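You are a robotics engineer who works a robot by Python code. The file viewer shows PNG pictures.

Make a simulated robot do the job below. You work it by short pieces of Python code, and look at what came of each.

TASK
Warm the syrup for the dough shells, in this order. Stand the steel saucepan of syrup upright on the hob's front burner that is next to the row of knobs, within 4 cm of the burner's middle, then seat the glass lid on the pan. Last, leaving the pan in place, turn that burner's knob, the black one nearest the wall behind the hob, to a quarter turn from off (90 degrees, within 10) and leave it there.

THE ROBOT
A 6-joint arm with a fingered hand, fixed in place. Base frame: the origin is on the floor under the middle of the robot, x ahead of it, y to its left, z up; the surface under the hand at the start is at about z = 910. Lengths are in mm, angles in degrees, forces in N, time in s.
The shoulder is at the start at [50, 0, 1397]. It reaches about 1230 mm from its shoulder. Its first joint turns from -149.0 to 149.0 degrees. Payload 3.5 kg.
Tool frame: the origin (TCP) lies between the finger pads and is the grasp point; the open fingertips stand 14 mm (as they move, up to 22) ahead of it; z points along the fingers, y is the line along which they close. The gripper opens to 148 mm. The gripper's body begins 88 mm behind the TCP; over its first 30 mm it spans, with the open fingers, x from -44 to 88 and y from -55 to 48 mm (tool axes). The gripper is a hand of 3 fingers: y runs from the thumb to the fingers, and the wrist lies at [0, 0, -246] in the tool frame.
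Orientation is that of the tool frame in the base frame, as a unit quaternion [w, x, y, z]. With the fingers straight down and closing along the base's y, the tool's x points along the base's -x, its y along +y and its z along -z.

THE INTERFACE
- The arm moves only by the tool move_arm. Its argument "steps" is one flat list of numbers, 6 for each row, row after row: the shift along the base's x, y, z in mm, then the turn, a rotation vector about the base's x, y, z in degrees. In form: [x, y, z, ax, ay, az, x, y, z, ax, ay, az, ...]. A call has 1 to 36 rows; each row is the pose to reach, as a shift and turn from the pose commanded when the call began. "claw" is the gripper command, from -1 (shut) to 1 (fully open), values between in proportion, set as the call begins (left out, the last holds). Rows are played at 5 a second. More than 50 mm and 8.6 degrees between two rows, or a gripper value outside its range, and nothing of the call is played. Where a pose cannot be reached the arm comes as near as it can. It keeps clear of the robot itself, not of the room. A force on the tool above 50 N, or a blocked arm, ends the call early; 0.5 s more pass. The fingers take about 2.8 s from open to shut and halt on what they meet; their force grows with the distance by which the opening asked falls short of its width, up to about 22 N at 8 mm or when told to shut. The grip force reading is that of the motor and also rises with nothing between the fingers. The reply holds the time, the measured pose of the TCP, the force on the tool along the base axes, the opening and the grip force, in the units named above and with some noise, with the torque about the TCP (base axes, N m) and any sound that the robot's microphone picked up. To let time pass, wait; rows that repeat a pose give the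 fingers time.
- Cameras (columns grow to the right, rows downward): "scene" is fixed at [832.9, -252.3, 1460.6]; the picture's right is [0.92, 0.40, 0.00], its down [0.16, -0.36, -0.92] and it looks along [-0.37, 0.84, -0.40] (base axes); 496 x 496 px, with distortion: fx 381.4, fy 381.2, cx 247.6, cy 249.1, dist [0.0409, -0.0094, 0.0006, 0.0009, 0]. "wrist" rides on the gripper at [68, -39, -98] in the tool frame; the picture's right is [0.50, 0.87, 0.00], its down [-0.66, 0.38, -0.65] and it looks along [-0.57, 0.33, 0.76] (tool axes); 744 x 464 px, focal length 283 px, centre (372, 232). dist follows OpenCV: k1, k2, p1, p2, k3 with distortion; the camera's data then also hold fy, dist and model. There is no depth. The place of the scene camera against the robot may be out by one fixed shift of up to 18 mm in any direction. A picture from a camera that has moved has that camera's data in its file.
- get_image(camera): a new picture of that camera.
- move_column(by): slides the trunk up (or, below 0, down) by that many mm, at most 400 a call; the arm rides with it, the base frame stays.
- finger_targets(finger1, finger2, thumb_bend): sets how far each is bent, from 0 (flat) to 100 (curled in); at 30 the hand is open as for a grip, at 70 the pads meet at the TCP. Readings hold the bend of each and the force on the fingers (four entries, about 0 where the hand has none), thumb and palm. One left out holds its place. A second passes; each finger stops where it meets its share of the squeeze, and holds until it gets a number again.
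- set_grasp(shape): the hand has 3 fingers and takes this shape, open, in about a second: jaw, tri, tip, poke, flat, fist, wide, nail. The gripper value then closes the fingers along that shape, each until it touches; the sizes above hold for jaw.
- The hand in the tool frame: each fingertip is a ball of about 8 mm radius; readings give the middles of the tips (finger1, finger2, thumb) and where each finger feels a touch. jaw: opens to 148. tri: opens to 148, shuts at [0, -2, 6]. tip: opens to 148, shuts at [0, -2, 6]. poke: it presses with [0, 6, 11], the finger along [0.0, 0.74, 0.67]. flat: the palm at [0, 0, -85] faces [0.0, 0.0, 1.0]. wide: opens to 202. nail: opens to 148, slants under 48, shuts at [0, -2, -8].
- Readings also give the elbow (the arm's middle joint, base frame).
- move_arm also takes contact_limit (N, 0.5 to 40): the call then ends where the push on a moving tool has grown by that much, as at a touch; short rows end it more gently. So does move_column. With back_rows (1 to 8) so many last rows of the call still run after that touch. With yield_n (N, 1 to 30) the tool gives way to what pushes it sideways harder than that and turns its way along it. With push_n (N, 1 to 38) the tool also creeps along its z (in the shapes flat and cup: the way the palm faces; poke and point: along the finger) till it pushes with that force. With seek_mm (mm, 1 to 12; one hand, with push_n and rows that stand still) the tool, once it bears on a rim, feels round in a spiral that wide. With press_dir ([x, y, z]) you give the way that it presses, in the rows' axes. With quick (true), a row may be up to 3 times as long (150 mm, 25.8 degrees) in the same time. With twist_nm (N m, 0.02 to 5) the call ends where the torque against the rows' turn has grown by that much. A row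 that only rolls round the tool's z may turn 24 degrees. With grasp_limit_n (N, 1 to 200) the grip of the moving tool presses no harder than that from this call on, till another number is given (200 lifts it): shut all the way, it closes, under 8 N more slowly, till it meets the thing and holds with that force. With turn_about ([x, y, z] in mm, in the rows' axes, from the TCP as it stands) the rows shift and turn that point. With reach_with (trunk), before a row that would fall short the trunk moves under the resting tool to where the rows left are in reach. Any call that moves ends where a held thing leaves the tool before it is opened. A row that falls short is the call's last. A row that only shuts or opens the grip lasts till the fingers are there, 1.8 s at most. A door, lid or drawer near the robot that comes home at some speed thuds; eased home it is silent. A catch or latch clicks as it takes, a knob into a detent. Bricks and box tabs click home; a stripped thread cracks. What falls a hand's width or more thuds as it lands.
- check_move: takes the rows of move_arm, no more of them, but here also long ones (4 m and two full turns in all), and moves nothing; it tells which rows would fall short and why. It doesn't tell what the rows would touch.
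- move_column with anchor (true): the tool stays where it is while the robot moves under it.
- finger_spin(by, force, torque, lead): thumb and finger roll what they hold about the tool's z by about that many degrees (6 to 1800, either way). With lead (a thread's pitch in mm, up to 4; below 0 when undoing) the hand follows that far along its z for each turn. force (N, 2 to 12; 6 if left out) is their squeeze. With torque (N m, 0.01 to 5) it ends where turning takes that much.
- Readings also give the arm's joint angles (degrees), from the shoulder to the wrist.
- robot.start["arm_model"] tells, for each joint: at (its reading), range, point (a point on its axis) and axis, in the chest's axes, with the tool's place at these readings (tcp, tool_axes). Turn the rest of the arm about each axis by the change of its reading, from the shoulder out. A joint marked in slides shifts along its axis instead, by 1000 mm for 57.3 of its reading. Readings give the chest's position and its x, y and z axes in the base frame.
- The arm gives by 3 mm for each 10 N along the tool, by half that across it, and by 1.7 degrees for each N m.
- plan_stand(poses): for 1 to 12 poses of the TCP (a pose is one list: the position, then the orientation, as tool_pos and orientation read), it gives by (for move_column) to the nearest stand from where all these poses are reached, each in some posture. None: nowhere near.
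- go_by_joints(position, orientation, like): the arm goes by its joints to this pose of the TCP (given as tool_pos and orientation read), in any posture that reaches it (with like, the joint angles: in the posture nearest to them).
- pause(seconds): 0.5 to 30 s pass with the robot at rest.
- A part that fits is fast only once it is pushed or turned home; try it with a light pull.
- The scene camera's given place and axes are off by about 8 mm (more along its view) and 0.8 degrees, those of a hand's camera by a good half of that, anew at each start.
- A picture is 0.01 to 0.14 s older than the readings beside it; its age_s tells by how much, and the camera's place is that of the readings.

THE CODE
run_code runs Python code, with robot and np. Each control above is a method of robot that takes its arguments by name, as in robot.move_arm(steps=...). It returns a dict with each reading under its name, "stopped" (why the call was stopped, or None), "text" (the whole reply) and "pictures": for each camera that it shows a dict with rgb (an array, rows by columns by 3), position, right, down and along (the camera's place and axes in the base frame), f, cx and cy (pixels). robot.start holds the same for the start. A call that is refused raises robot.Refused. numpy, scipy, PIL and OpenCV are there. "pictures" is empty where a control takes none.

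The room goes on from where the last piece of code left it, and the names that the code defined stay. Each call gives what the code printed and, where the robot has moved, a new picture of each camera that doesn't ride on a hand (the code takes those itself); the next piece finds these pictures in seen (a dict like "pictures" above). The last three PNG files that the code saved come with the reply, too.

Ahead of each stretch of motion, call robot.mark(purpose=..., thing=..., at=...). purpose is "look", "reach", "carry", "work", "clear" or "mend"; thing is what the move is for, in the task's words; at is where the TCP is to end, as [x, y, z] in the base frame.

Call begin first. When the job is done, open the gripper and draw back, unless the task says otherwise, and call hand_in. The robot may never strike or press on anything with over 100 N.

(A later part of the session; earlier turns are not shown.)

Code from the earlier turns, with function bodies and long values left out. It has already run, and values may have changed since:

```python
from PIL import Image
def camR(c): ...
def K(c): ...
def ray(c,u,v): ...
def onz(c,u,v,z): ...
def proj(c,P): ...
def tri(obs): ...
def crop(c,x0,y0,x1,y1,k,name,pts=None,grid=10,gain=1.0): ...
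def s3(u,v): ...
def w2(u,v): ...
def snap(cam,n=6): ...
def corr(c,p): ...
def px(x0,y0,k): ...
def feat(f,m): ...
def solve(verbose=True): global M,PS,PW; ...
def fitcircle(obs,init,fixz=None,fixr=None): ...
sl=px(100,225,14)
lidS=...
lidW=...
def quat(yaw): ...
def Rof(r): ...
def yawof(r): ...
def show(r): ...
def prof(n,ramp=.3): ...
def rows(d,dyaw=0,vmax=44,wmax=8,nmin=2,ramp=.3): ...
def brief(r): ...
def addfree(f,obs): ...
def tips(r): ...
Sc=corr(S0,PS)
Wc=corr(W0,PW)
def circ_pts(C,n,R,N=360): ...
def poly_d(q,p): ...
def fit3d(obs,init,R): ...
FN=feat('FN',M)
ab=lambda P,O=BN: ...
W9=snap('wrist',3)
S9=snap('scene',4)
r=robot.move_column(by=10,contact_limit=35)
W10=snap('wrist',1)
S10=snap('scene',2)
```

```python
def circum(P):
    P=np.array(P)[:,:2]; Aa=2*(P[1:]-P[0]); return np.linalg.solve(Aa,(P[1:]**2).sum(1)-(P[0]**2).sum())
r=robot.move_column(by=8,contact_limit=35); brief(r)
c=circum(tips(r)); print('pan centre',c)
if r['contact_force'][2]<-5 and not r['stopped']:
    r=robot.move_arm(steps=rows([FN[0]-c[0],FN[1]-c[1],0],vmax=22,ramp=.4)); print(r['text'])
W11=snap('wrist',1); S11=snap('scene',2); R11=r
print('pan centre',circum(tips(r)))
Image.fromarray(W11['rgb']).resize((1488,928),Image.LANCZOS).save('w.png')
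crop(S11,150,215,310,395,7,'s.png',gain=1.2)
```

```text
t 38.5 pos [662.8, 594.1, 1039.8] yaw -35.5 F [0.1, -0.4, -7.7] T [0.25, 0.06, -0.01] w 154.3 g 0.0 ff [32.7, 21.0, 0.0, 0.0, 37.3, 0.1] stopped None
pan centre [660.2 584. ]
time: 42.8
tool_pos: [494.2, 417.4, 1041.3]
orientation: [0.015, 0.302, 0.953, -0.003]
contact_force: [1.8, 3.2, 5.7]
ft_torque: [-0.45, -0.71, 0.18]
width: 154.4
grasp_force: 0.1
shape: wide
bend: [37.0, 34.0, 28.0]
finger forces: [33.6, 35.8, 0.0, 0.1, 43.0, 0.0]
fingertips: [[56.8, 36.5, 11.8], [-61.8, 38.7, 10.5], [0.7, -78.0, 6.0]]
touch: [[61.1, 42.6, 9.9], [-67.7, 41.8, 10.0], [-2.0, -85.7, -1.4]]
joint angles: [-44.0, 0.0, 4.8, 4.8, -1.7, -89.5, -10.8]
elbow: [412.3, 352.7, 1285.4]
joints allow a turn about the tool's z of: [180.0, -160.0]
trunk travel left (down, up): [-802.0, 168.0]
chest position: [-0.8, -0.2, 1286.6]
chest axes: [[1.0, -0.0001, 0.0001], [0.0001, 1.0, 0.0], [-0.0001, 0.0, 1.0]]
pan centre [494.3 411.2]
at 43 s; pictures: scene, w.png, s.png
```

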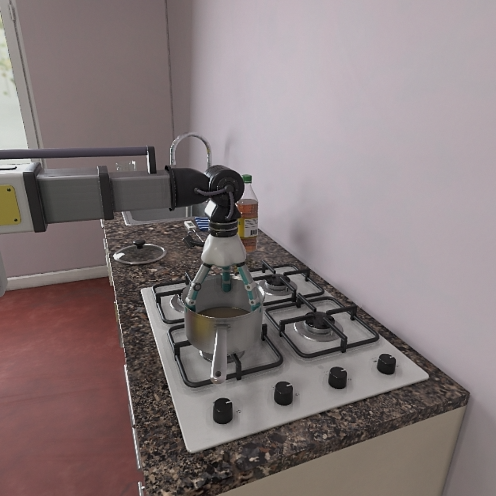

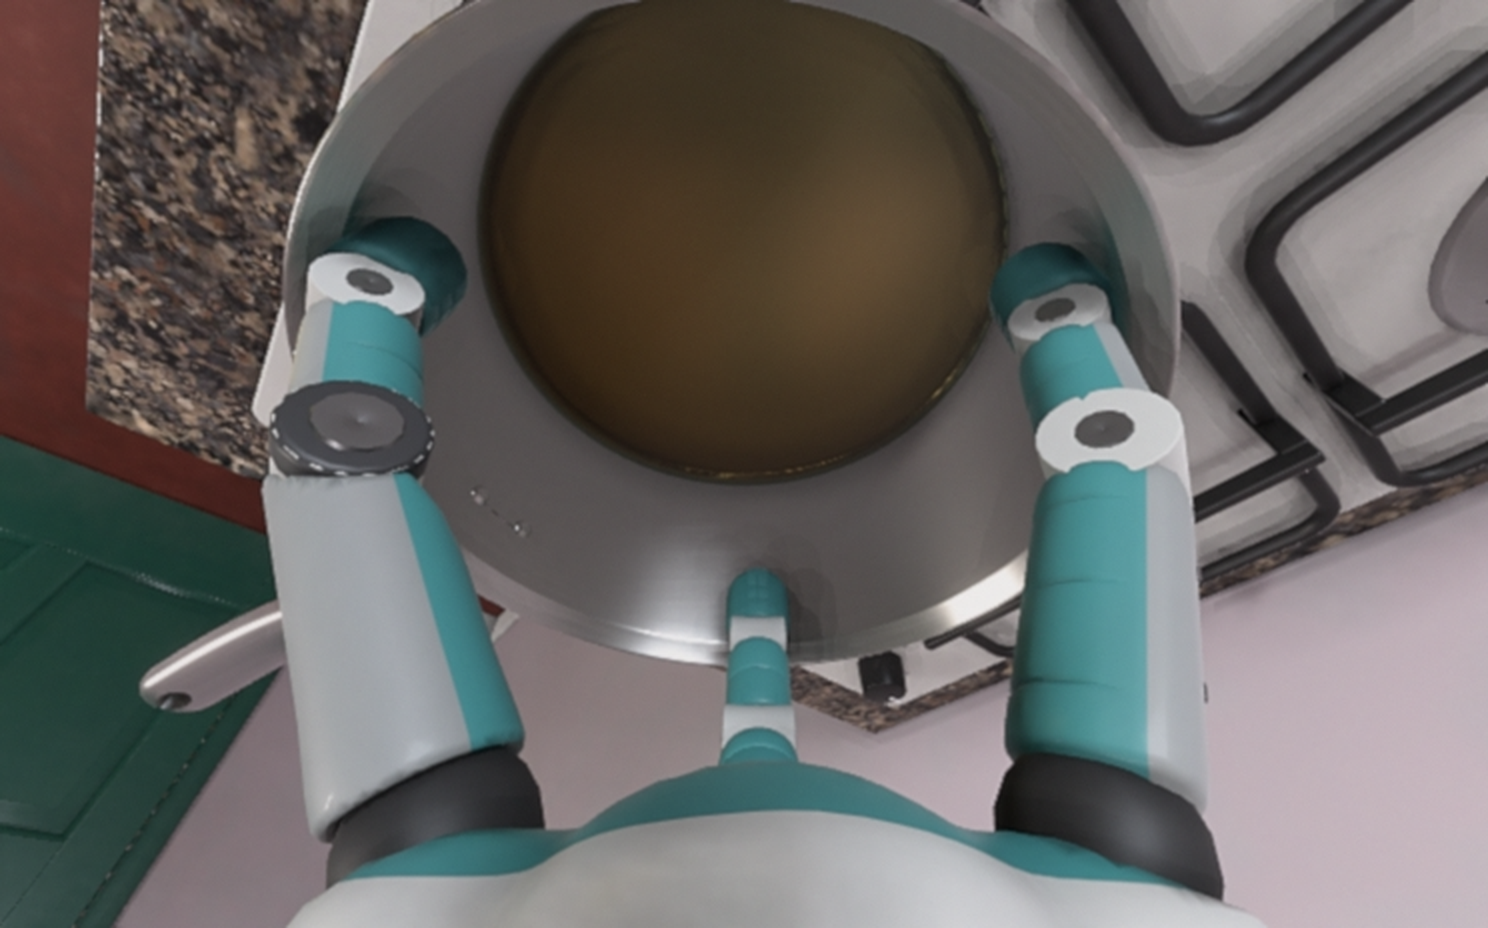

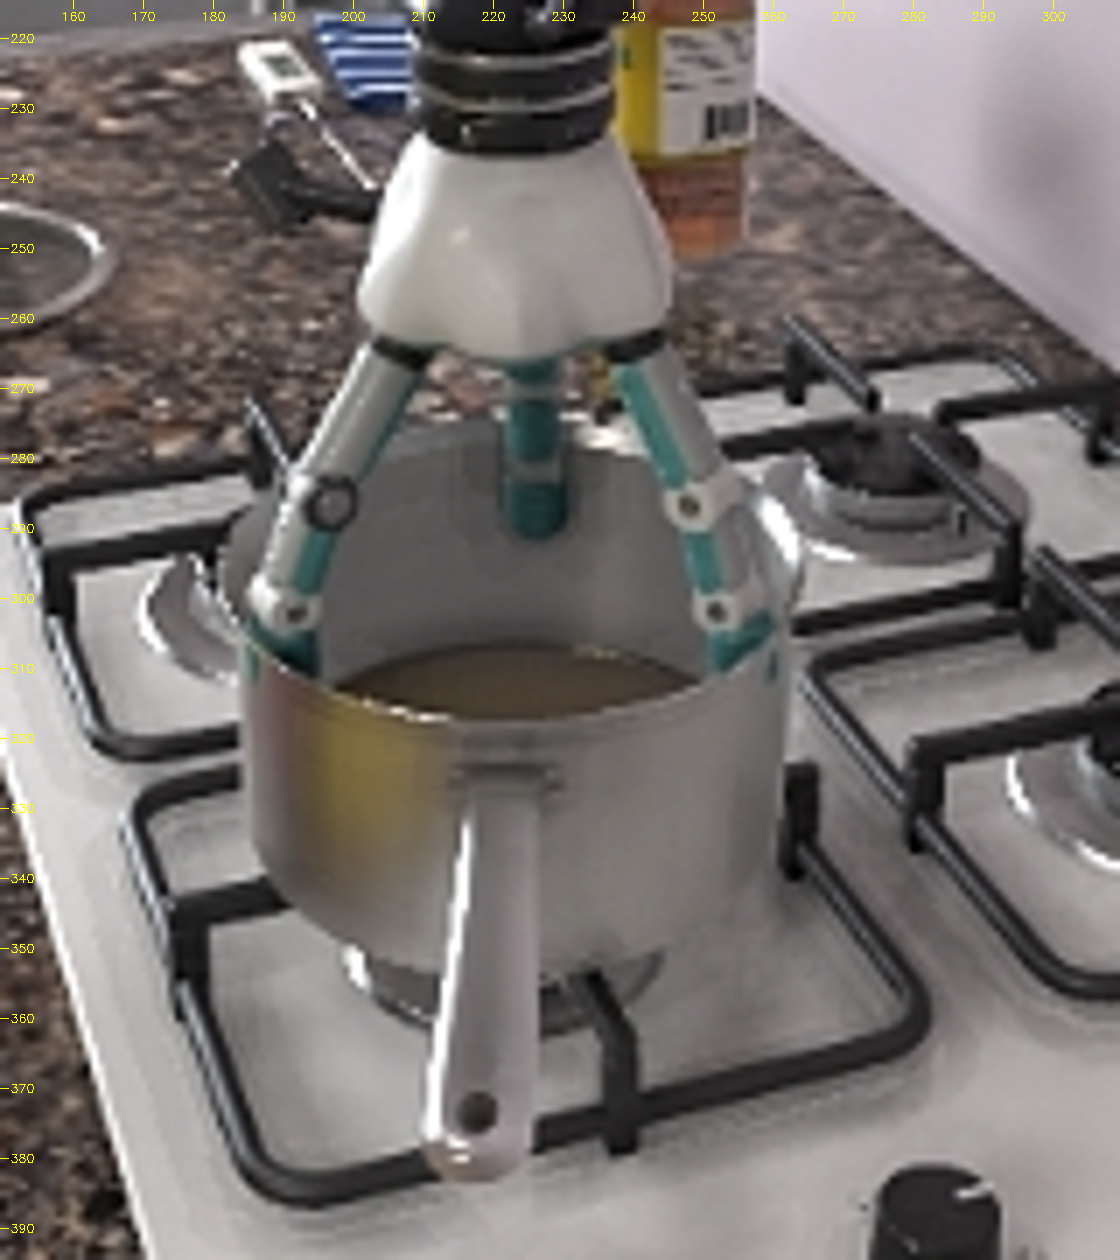

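```python
robot.mark(purpose='clear',thing='steel saucepan of syrup',at=[494,417,1130])
r=robot.move_arm(steps=[0.]*6*4,claw=-0.1); print(r['text'])
W12=snap('wrist',3); S12=snap('scene',4); R12=r
Image.fromarray(W12['rgb']).resize((1488,928),Image.LANCZOS).save('w.png')
crop(S12,150,215,310,395,7,'s.png',gain=1.2)
```

```text
time: 44.2
tool_pos: [493.9, 417.2, 1041.7]
orientation: [0.001, 0.306, 0.952, -0.001]
contact_force: [0.2, -0.5, 0.7]
mean force: [0.42, 0.55, 0.88]
ft_torque: [0.01, 0.02, -0.02]
width: 99.2
grasp_force: 0.2
shape: wide
bend: [45.0, 44.0, 42.0]
finger forces: [0.0, 0.1, 0.1, 0.0, 0.0, 0.1]
fingertips: [[48.4, 26.8, 5.4], [-47.4, 26.7, 5.2], [0.6, -57.0, 5.1]]
joint angles: [-43.3, 0.0, 4.8, 4.8, -0.1, -89.9, -11.1]
elbow: [421.1, 349.5, 1286.4]
joints allow a turn about the tool's z of: [180.0, -160.0]
trunk travel left (down, up): [-802.0, 168.0]
chest position: [-0.4, -0.8, 1285.6]
chest axes: [[1.0, 0.0, 0.0], [0.0, 1.0, -0.0001], [0.0, 0.0001, 1.0]]
at 44 s; pictures: scene, w.png, s.png
```

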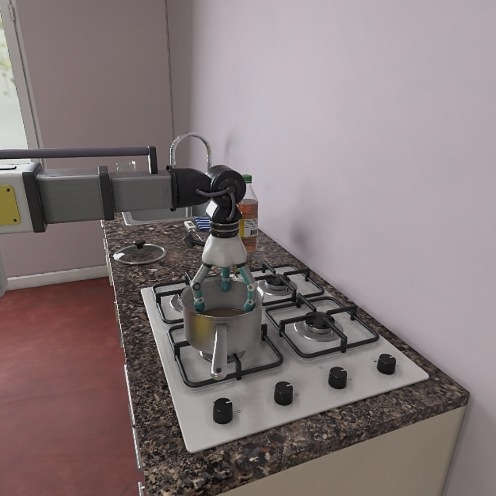

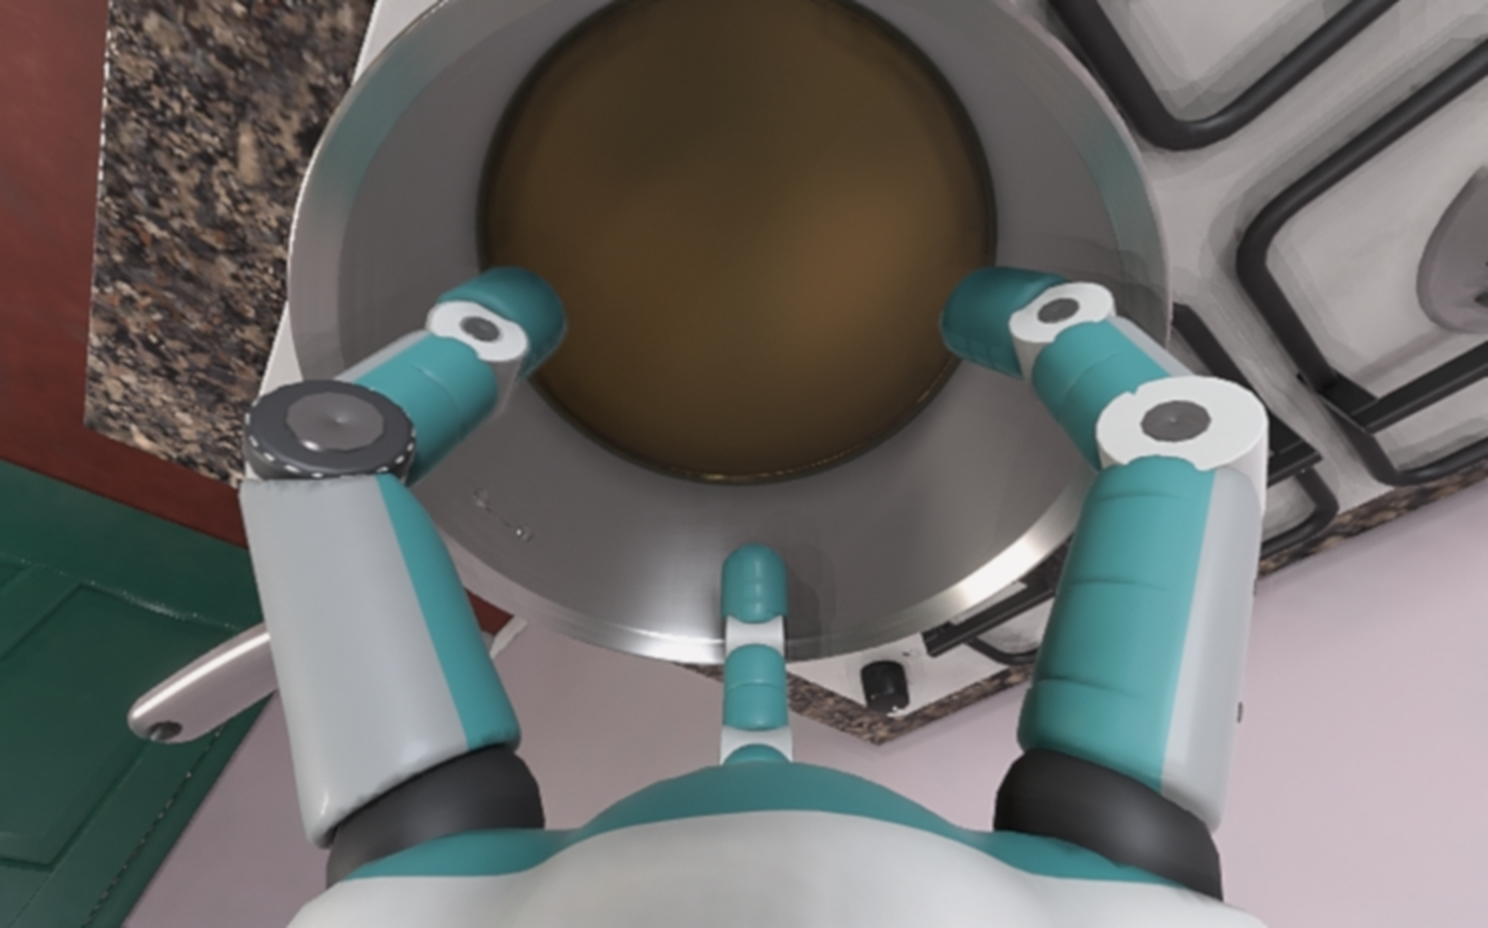

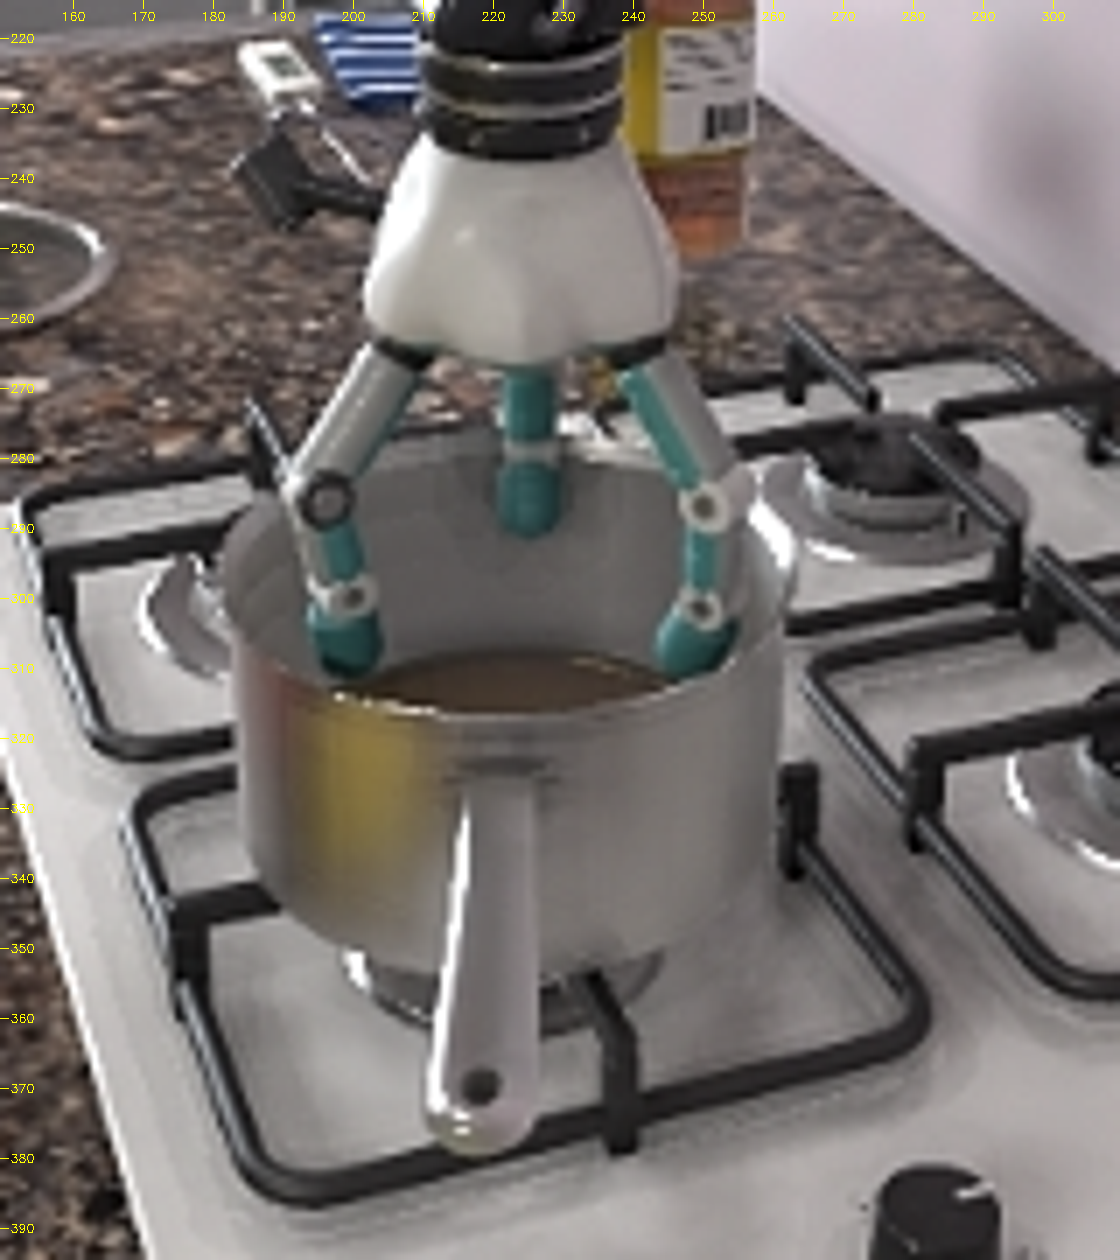

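```python
W12c=corr(W12,PW); s12=px(150,215,7)
rS12=[s12(*p) for p in [(220,580),(228,535),(250,505),(400,440),(470,429),(600,428),(760,492),(790,535),(795,575),(770,630),(700,681),(600,708),(500,718),(420,714),(340,698),(250,645)]]
rW12=[w2(*p)[1:] for p in [(440,3),(365,70),(315,155),(292,240),(290,320),(470,588),(560,633),(680,661),(820,658),(940,627),(1060,558),(1170,300),(1160,200),(1120,110),(1040,12)]]
x=fit3d([(Sc,rS12,.5),(W12c,rW12,1.5)],[494,412,1048,0,0],88.5)
print(fitcircle([(Sc,rS12),(W12c,rW12)],[494,412,1048,88]), fitcircle([(W12c,rW12)],[494,412,1048,88],fixz=1047.5), fitcircle([(Sc,rS12)],[494,412,1048,88],fixz=1047.5))
print('FN',FN)
print('lid',fitcircle([(Sc,lidS),(Wc,lidW)],[0,750,915,85]))
wk=px(600,90,10)
print('knob top',tri([(Sc,*sl(552,228)),(Wc,*wk(505,470))]))
kn=[wk(*p) for p in [(260,540),(285,450),(360,370),(470,310),(620,284),(710,305),(738,380),(710,480),(620,575),(500,638),(400,653),(300,622)]]
print('knob outline',fitcircle([(Wc,kn)],[-18,778,957,20],fixz=956))
print(robot.check_move(steps=[-510,360,0,0,0,45])['text'])
```

```text
centre [ 492.2  415.9 1048.2] tilt 1.3 toward -115.5 rms 1.27
(array([ 493. ,  416.7, 1048.4,   88.8]), np.float64(1.3311248784109637)) (array([ 493.9,  416.6, 1048. ,   89.7]), np.float64(1.569766965934381)) (array([ 490.6,  415.2, 1048. ,   88.7]), np.float64(0.45319734571058023))
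FN [491.9 409.2 912. ]
lid (array([-16.2, 778.9, 914.2,  91.9]), np.float64(0.8881506786559107))
knob top (array([-16.4, 772. , 961.6]), [0.6, 0.6])
knob outline (array([-16.2, 778.3, 957. ,  21.9]), np.float64(1.1791749421238862))
every row is in reach
fingertips at the last pose, as now bent (base frame): [[-67.0, 796.0, 1035.0], [24.0, 811.0, 1035.0], [-8.0, 722.0, 1035.0]]
at 44 s; pictures: scene
```

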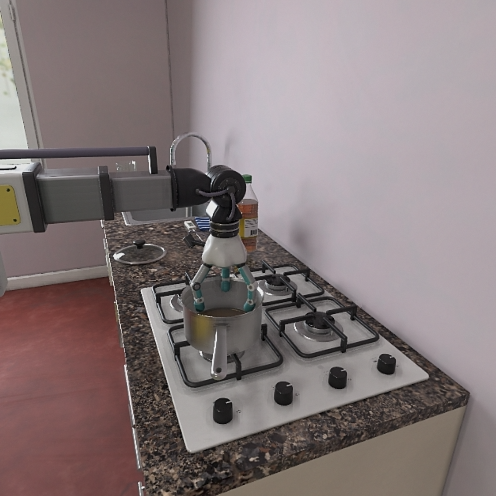

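```python
PAN=np.array([493.,416.5,1048.])
robot.mark(purpose='clear',thing='steel saucepan of syrup',at=[494,417,1083])
r=robot.move_column(by=42); brief(r)
robot.mark(purpose='reach',thing='glass lid',at=[-16.3,777,950])
p=np.array(r['tool_pos']); r=robot.move_arm(steps=rows([-16.3-p[0],777-p[1],0]),claw=-0.25); print(r['text'])
W13=snap('wrist',4); S13=snap('scene',4); R13=r
Image.fromarray(W13['rgb']).resize((1488,928),Image.LANCZOS).save('w.png')
crop(S13,90,150,200,275,9,'s.png',gain=1.4)
```

```text
t 45.2 pos [493.2, 417.5, 1083.8] yaw -35.6 F [-0.4, -0.4, 0.2] T [0.02, 0.07, 0.0] w 89.5 g 0.0 ff [0.0, 0.0, 0.0, 0.0, 0.0, 0.0] stopped None
time: 50.4
tool_pos: [-16.3, 777.6, 1083.5]
orientation: [0.002, 0.306, 0.952, -0.001]
contact_force: [-0.6, -0.7, -0.7]
ft_torque: [-0.04, -0.01, -0.02]
width: 75.6
grasp_force: 0.1
shape: wide
bend: [49.0, 49.0, 49.0]
finger forces: [0.1, 0.0, 0.1, 0.0, 0.0, 0.1]
fingertips: [[40.5, 23.2, 6.3], [-39.2, 23.7, 5.2], [-0.3, -46.1, 6.2]]
joint angles: [-94.9, 0.0, 9.7, 9.7, -0.2, -90.1, 40.5]
elbow: [-8.5, 679.2, 1333.8]
joints allow a turn about the tool's z of: [130.0, -210.0]
trunk travel left (down, up): [-844.0, 126.0]
chest position: [0.4, 0.0, 1329.1]
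chest axes: [[1.0, 0.0, 0.0], [0.0, 1.0, -0.0002], [0.0, 0.0002, 1.0]]
at 50 s; pictures: scene, w.png, s.png
```

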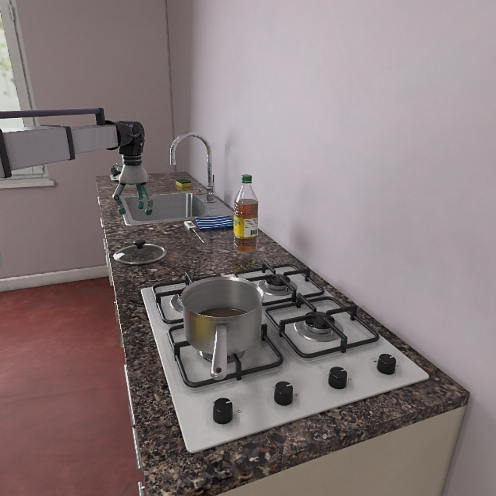

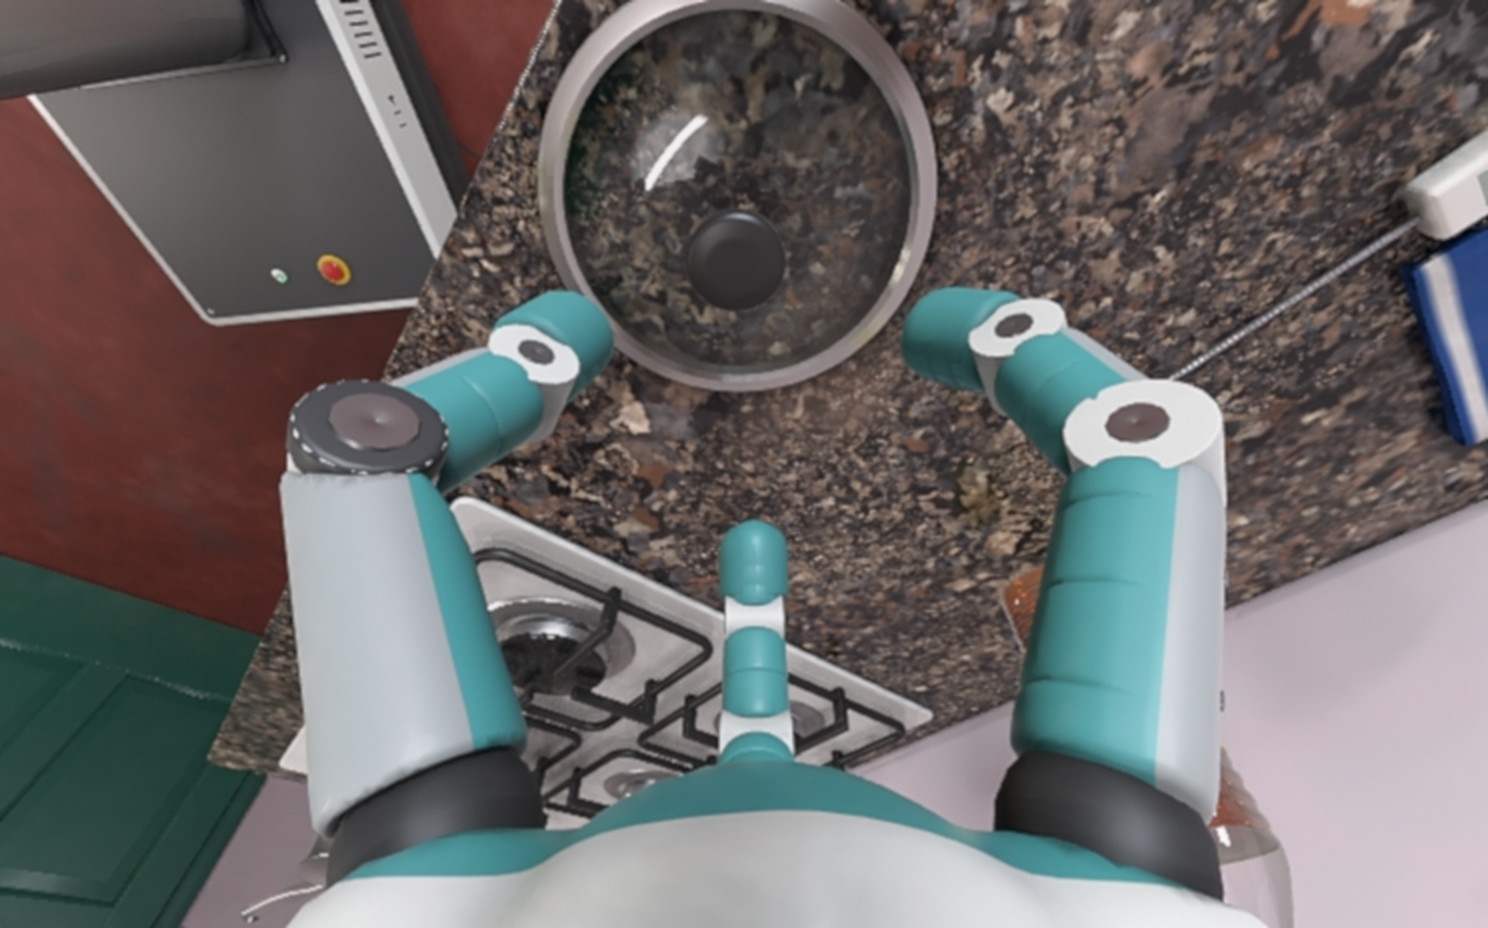

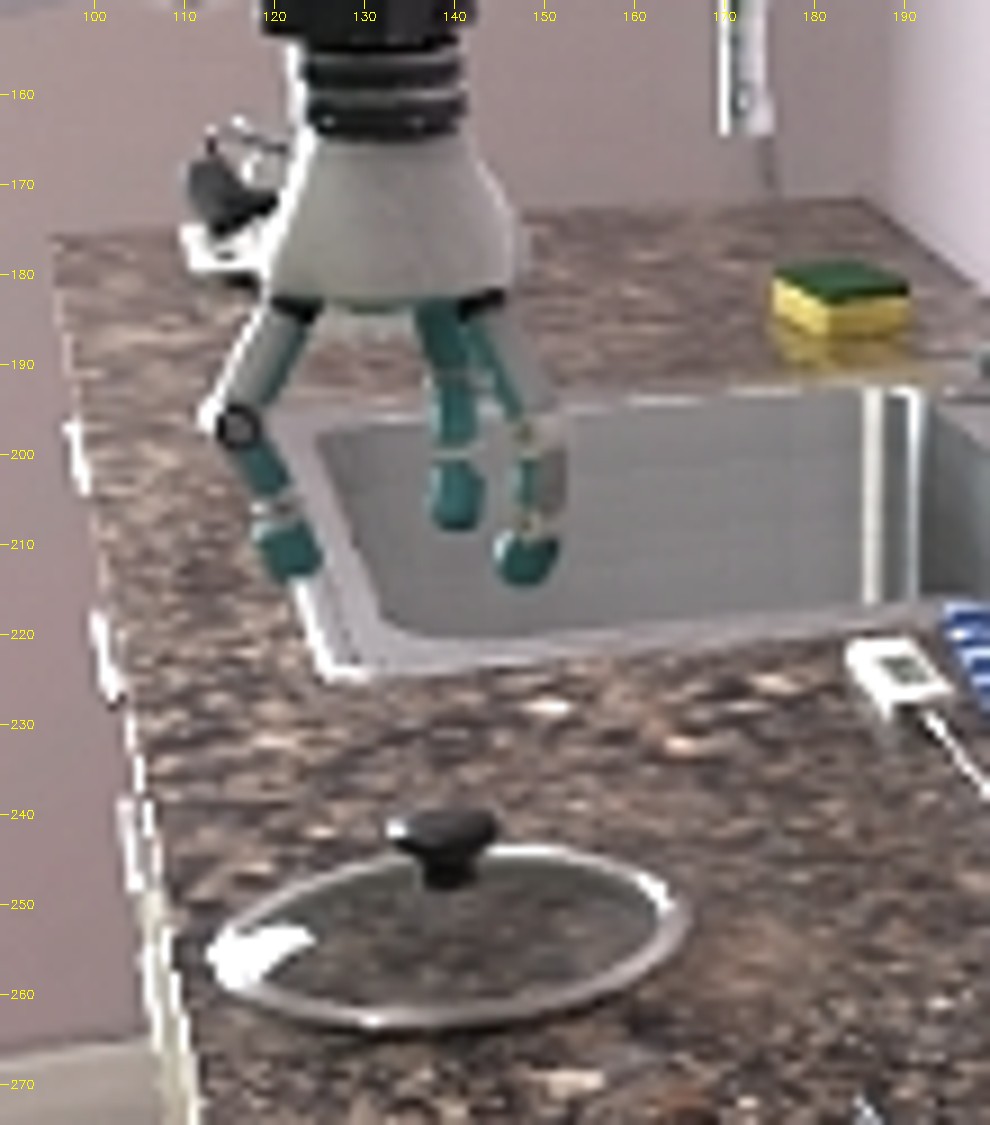

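```python
W13c=corr(W13,PW)
lid13=[w2(*p)[1:] for p in [(620,8),(570,60),(545,130),(538,200),(555,270),(625,350),(680,381),(745,391),(820,374),(885,322),(925,250),(938,175),(925,100),(890,40),(845,3)]]
kn13=[w2(*p)[1:] for p in [(736,210),(702,223),(686,260),(701,297),(737,311),(772,296),(787,260),(772,224)]]
print('lid',fitcircle([(W13c,lid13),(Wc,lidW),(Sc,lidS)],[-16,777,915,90]), fitcircle([(W13c,lid13),(Wc,lidW)],[-16,777,915,90]))
print('knob',fitcircle([(W13c,kn13),(Wc,kn)],[-16,777,957,21]))
print('knob top',tri([(Sc,*sl(552,234)),(Wc,*wk(505,470)),(W13c,*w2(736,264)[1:])]))
s13=px(90,150,9); print(proj(Sc,tips(R13)),s13(457,503),s13(525,560),s13(291,553))
print(proj(Sc,[[-17,773,z] for z in (960,950,940,935,930)]))
```

```text
lid (array([-14.3, 774.5, 918.9,  90. ]), np.float64(1.453596090135929)) (array([-14.5, 774.4, 919.9,  89.7]), np.float64(1.5004669301592741))
knob (array([-14.1, 773.7, 961.4,  21. ]), np.float64(1.6181139034465006))
knob top (array([-15.2, 772.8, 961.1]), [2.4, 1.2, 2.9])
[[140.4 204.6]
 [147.5 210. ]
 [123.2 210. ]] (140.27777777777777, 205.38888888888889) (147.83333333333334, 211.72222222222223) (121.83333333333334, 210.94444444444446)
[[139.1 241. ]
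 [139.4 243.6]
 [139.6 246.3]
 [139.8 247.6]
 [139.9 248.9]]
at 50 s; pictures: none, as the robot has not moved
```

```python
r=robot.move_column(by=952.5-R13['tool_pos'][2]); print(r['text'])
W14=snap('wrist',3); S14=snap('scene',4); R14=r
Image.fromarray(W14['rgb']).resize((1488,928),Image.LANCZOS).save('w.png')
crop(S14,100,205,180,275,13,'s.png',gain=1.5)
```

```text
time: 52.4
tool_pos: [-16.7, 777.8, 951.1]
orientation: [0.002, 0.306, 0.952, 0.0]
contact_force: [0.1, -0.5, 0.9]
ft_torque: [-0.03, 0.01, -0.01]
width: 75.6
grasp_force: 0.1
shape: wide
bend: [49.0, 49.0, 49.0]
finger forces: [0.1, 0.0, 0.0, 0.0, 0.1, 0.0]
fingertips: [[40.5, 23.2, 6.3], [-39.2, 23.7, 5.2], [-0.3, -46.1, 6.2]]
joint angles: [-94.9, 0.0, 9.8, 9.8, -0.2, -90.1, 40.5]
elbow: [-7.9, 678.9, 1196.3]
trunk travel left (down, up): [-713.0, 257.0]
chest position: [-0.1, 0.2, 1196.9]
chest axes: [[1.0, 0.0, 0.0001], [0.0, 1.0, -0.0003], [-0.0001, 0.0003, 1.0]]
at 52 s; pictures: scene, w.png, s.png
```

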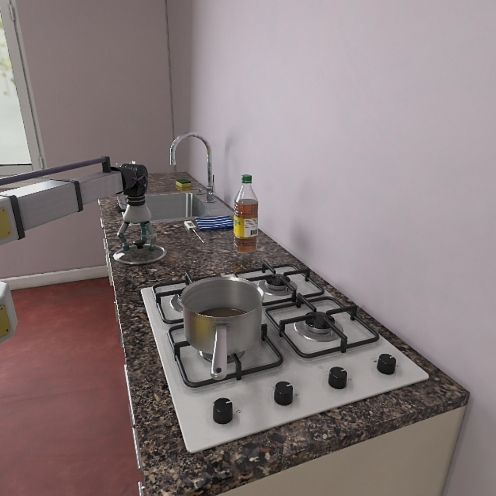

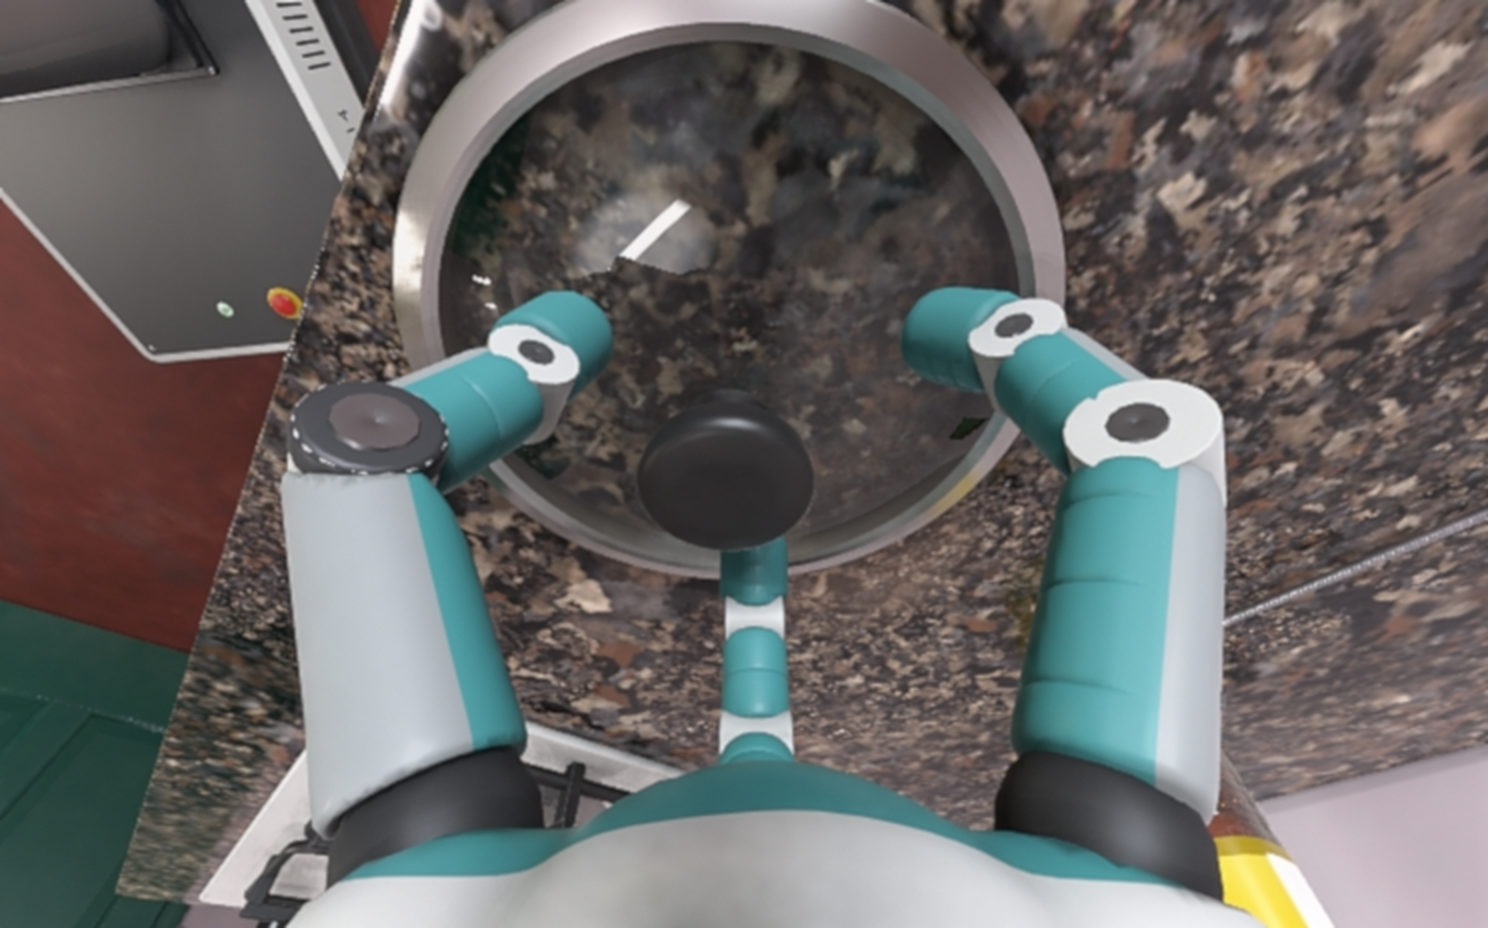

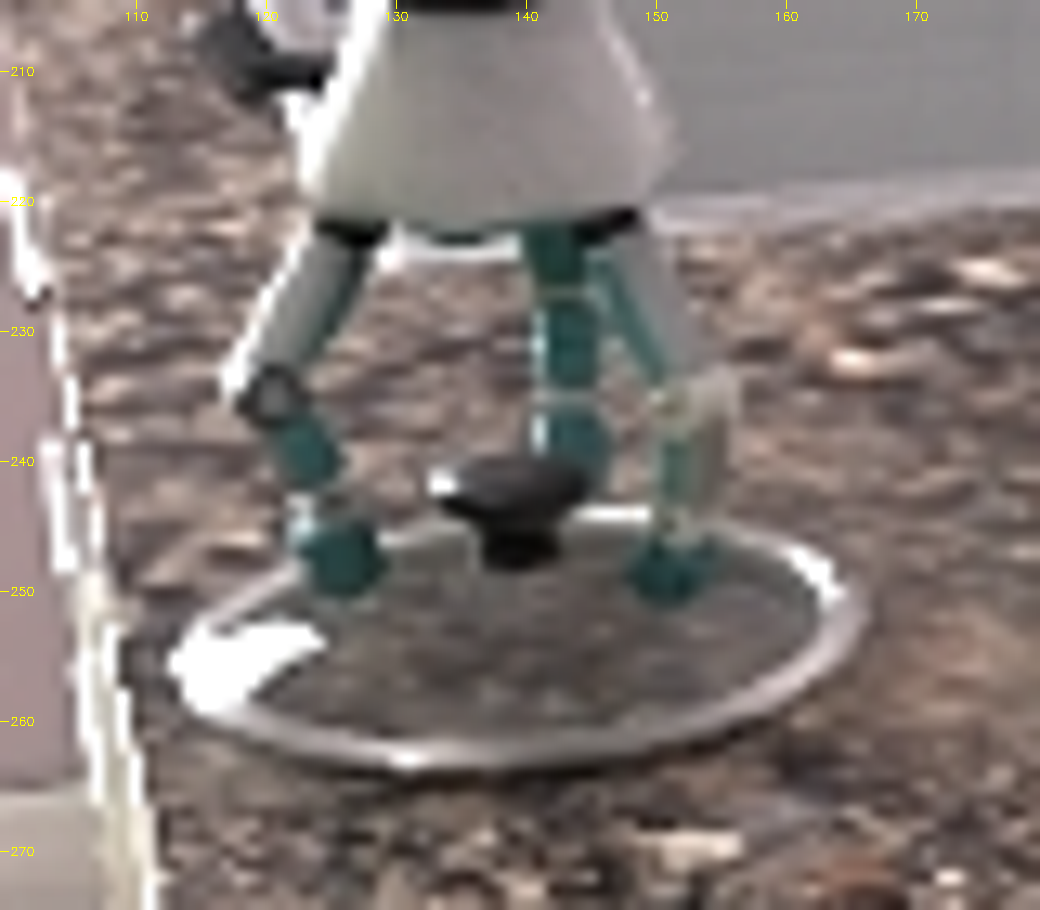

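```python
W14c=corr(W14,PW)
kn14=[w2(*p)[1:] for p in [(727,402),(665,425),(638,478),(660,526),(726,550),(790,527),(815,478),(790,424)]]
lid14=[w2(*p)[1:] for p in [(570,5),(480,62),(420,155),(393,260),(405,360),(490,492),(590,552),(700,578),(820,569),(930,525),(1010,455),(1066,270),(1045,170),(985,75),(890,8)]]
print('knob',fitcircle([(W13c,kn13),(W14c,kn14),(Wc,kn)],[-16,777,957,21]),fitcircle([(W13c,kn13),(W14c,kn14)],[-16,777,957,21]))
print('lid',fitcircle([(W13c,lid13),(W14c,lid14),(Wc,lidW)],[-16,777,915,90]))
```

```text
knob (array([-14.1, 773.5, 961.6,  21.1]), np.float64(1.6952645923920564)) (array([-12.5, 773.5, 960. ,  21.3]), np.float64(1.5131082731827727))
lid (array([-13.7, 773.9, 920.7,  89.3]), np.float64(1.6226532072948703))
at 52 s; pictures: none, as the robot has not moved
```

```python
r=robot.move_arm(steps=[3.,-4.2,0,0,0,0]*7,claw=-1,grasp_limit_n=12); print(r['text'])
W15=snap('wrist',2); S15=snap('scene',3); R15=r
Image.fromarray(W15['rgb']).resize((1488,928),Image.LANCZOS).save('w.png')
crop(S15,100,205,180,275,13,'s.png',gain=1.5)
```

```text
time: 54.3
tool_pos: [-14.2, 771.3, 952.3]
orientation: [0.0, 0.306, 0.952, -0.004]
contact_force: [-2.1, -2.1, 18.3]
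mean force: [-0.43, -0.04, 10.57]
ft_torque: [-0.24, 0.09, 0.0]
width: 55.6
grasp_force: 0.1
shape: wide
bend: [53.0, 52.0, 56.0]
finger forces: [4.5, 4.2, 0.1, 0.0, 10.8, 0.0]
fingertips: [[32.9, 20.3, 5.3], [-34.3, 20.8, 6.1], [0.1, -35.9, 7.7]]
touch: [[32.7, 20.4, 15.1], [-37.0, 17.9, 14.7], [-3.9, -38.8, 15.0]]
joint angles: [-94.7, 0.0, 9.6, 9.6, 0.2, -90.5, 40.3]
elbow: [-5.4, 676.5, 1198.1]
joints allow a turn about the tool's z of: [130.0, -210.0]
trunk travel left (down, up): [-713.0, 257.0]
chest position: [-0.8, -0.5, 1197.2]
chest axes: [[1.0, 0.0003, 0.0001], [-0.0003, 1.0, 0.0012], [-0.0001, -0.0012, 1.0]]
at 54 s; pictures: scene, w.png, s.png
```

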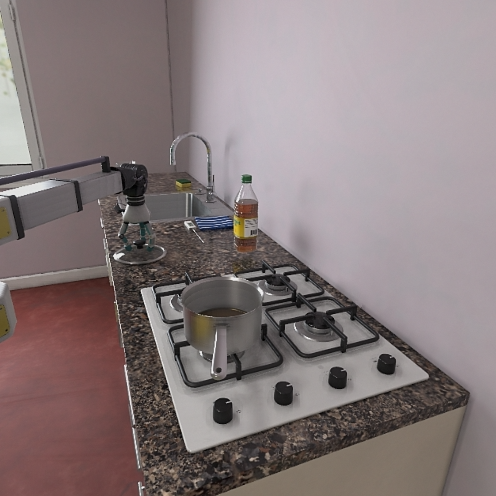

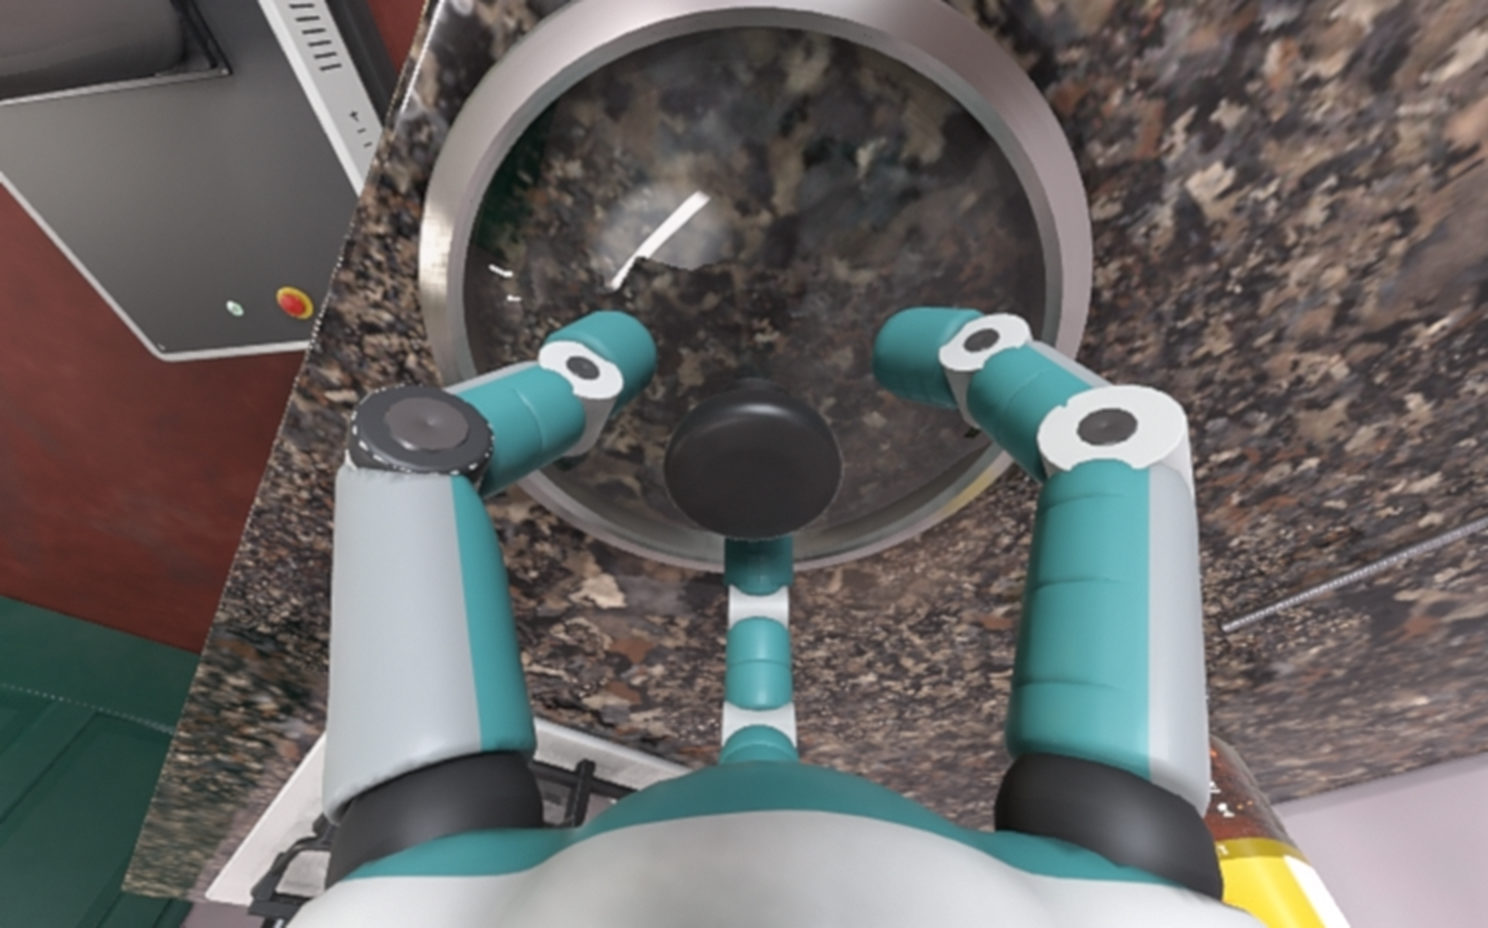

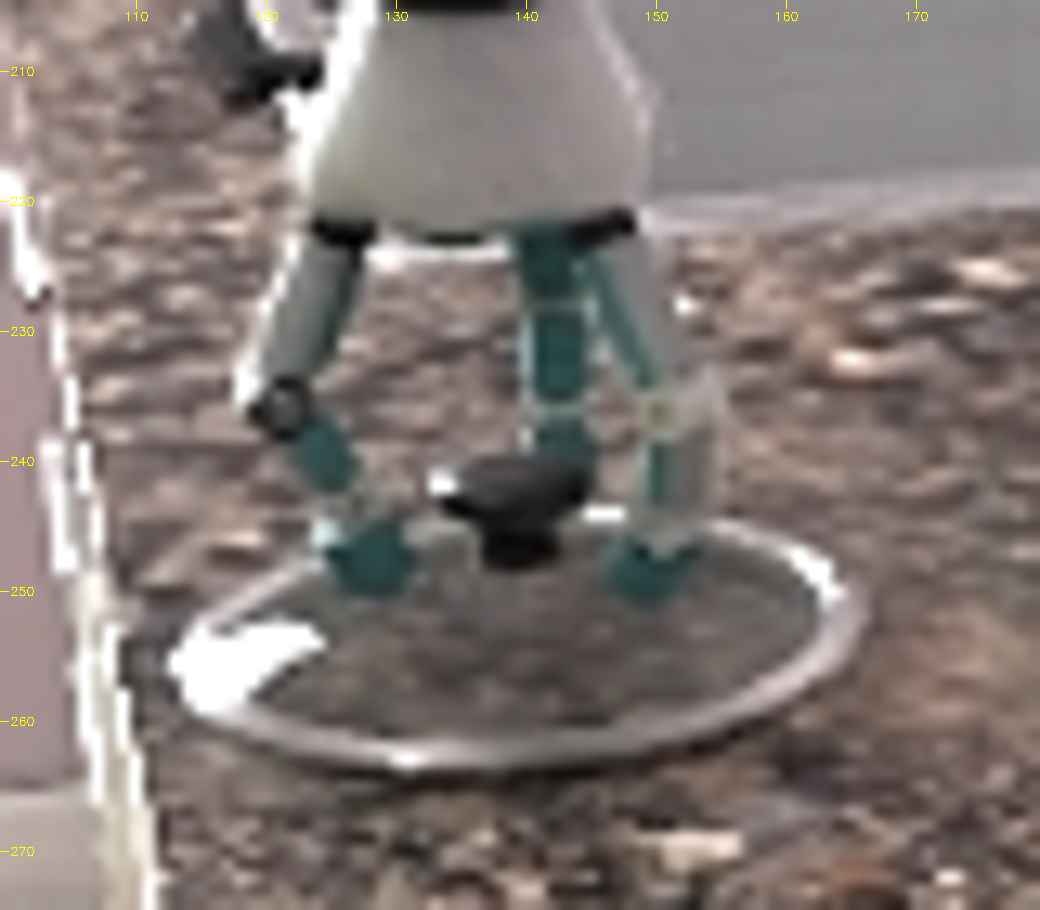

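```python
r=robot.move_column(by=5); print(r['text'])
r=robot.move_arm(steps=[0.]*6*3,claw=-1); print(r['text'])
W15=snap('wrist',2); S15=snap('scene',3); R15=r
Image.fromarray(W15['rgb']).resize((1488,928),Image.LANCZOS).save('w.png')
crop(S15,100,205,180,275,13,'s.png',gain=1.5)
```

```text
time: 55.1
tool_pos: [-12.7, 773.6, 956.8]
orientation: [0.002, 0.305, 0.952, -0.001]
contact_force: [-0.8, -0.9, 0.9]
ft_torque: [-0.05, -0.02, -0.01]
width: 43.9
grasp_force: 0.1
shape: wide
bend: [54.0, 53.0, 63.0]
finger forces: [0.0, 0.0, 0.1, 0.0, 1.5, 0.0]
fingertips: [[32.9, 18.7, 6.2], [-34.2, 20.3, 5.5], [0.4, -23.1, 5.5]]
touch: [-, -, [-4.2, -24.7, 14.1]]
joint angles: [-94.7, 0.0, 9.6, 9.6, -0.1, -90.1, 40.3]
elbow: [-5.7, 671.3, 1202.3]
trunk travel left (down, up): [-718.0, 252.0]
chest position: [0.2, -0.0, 1202.6]
chest axes: [[1.0, -0.0003, 0.0001], [0.0003, 1.0, -0.0001], [-0.0001, 0.0001, 1.0]]
time: 56.2
tool_pos: [-13.0, 773.6, 956.7]
orientation: [0.002, 0.305, 0.952, -0.001]
contact_force: [-0.1, -0.2, 0.0]
mean force: [-1.24, -1.57, 4.58]
ft_torque: [-0.02, -0.02, 0.02]
width: 26.0
grasp_force: 12.1
shape: wide
bend: [57.0, 56.0, 71.0]
finger forces: [0.0, 1.0, 0.0, 0.0, 1.2, 0.0]
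fingertips: [[27.7, 16.4, 5.0], [-29.2, 17.1, 4.8], [-0.8, -5.3, 6.0]]
touch: [-, [-25.3, 20.9, 13.4], [0.1, -0.2, -0.4]]
joint angles: [-94.7, 0.0, 9.6, 9.6, -0.1, -90.1, 40.3]
elbow: [-5.7, 671.3, 1202.3]
joints allow a turn about the tool's z of: [130.0, -210.0]
trunk travel left (down, up): [-718.0, 252.0]
chest position: [0.1, 0.2, 1202.6]
chest axes: [[1.0, 0.0001, 0.0], [-0.0001, 1.0, -0.0003], [0.0, 0.0003, 1.0]]
at 56 s; pictures: scene, w.png, s.png
```

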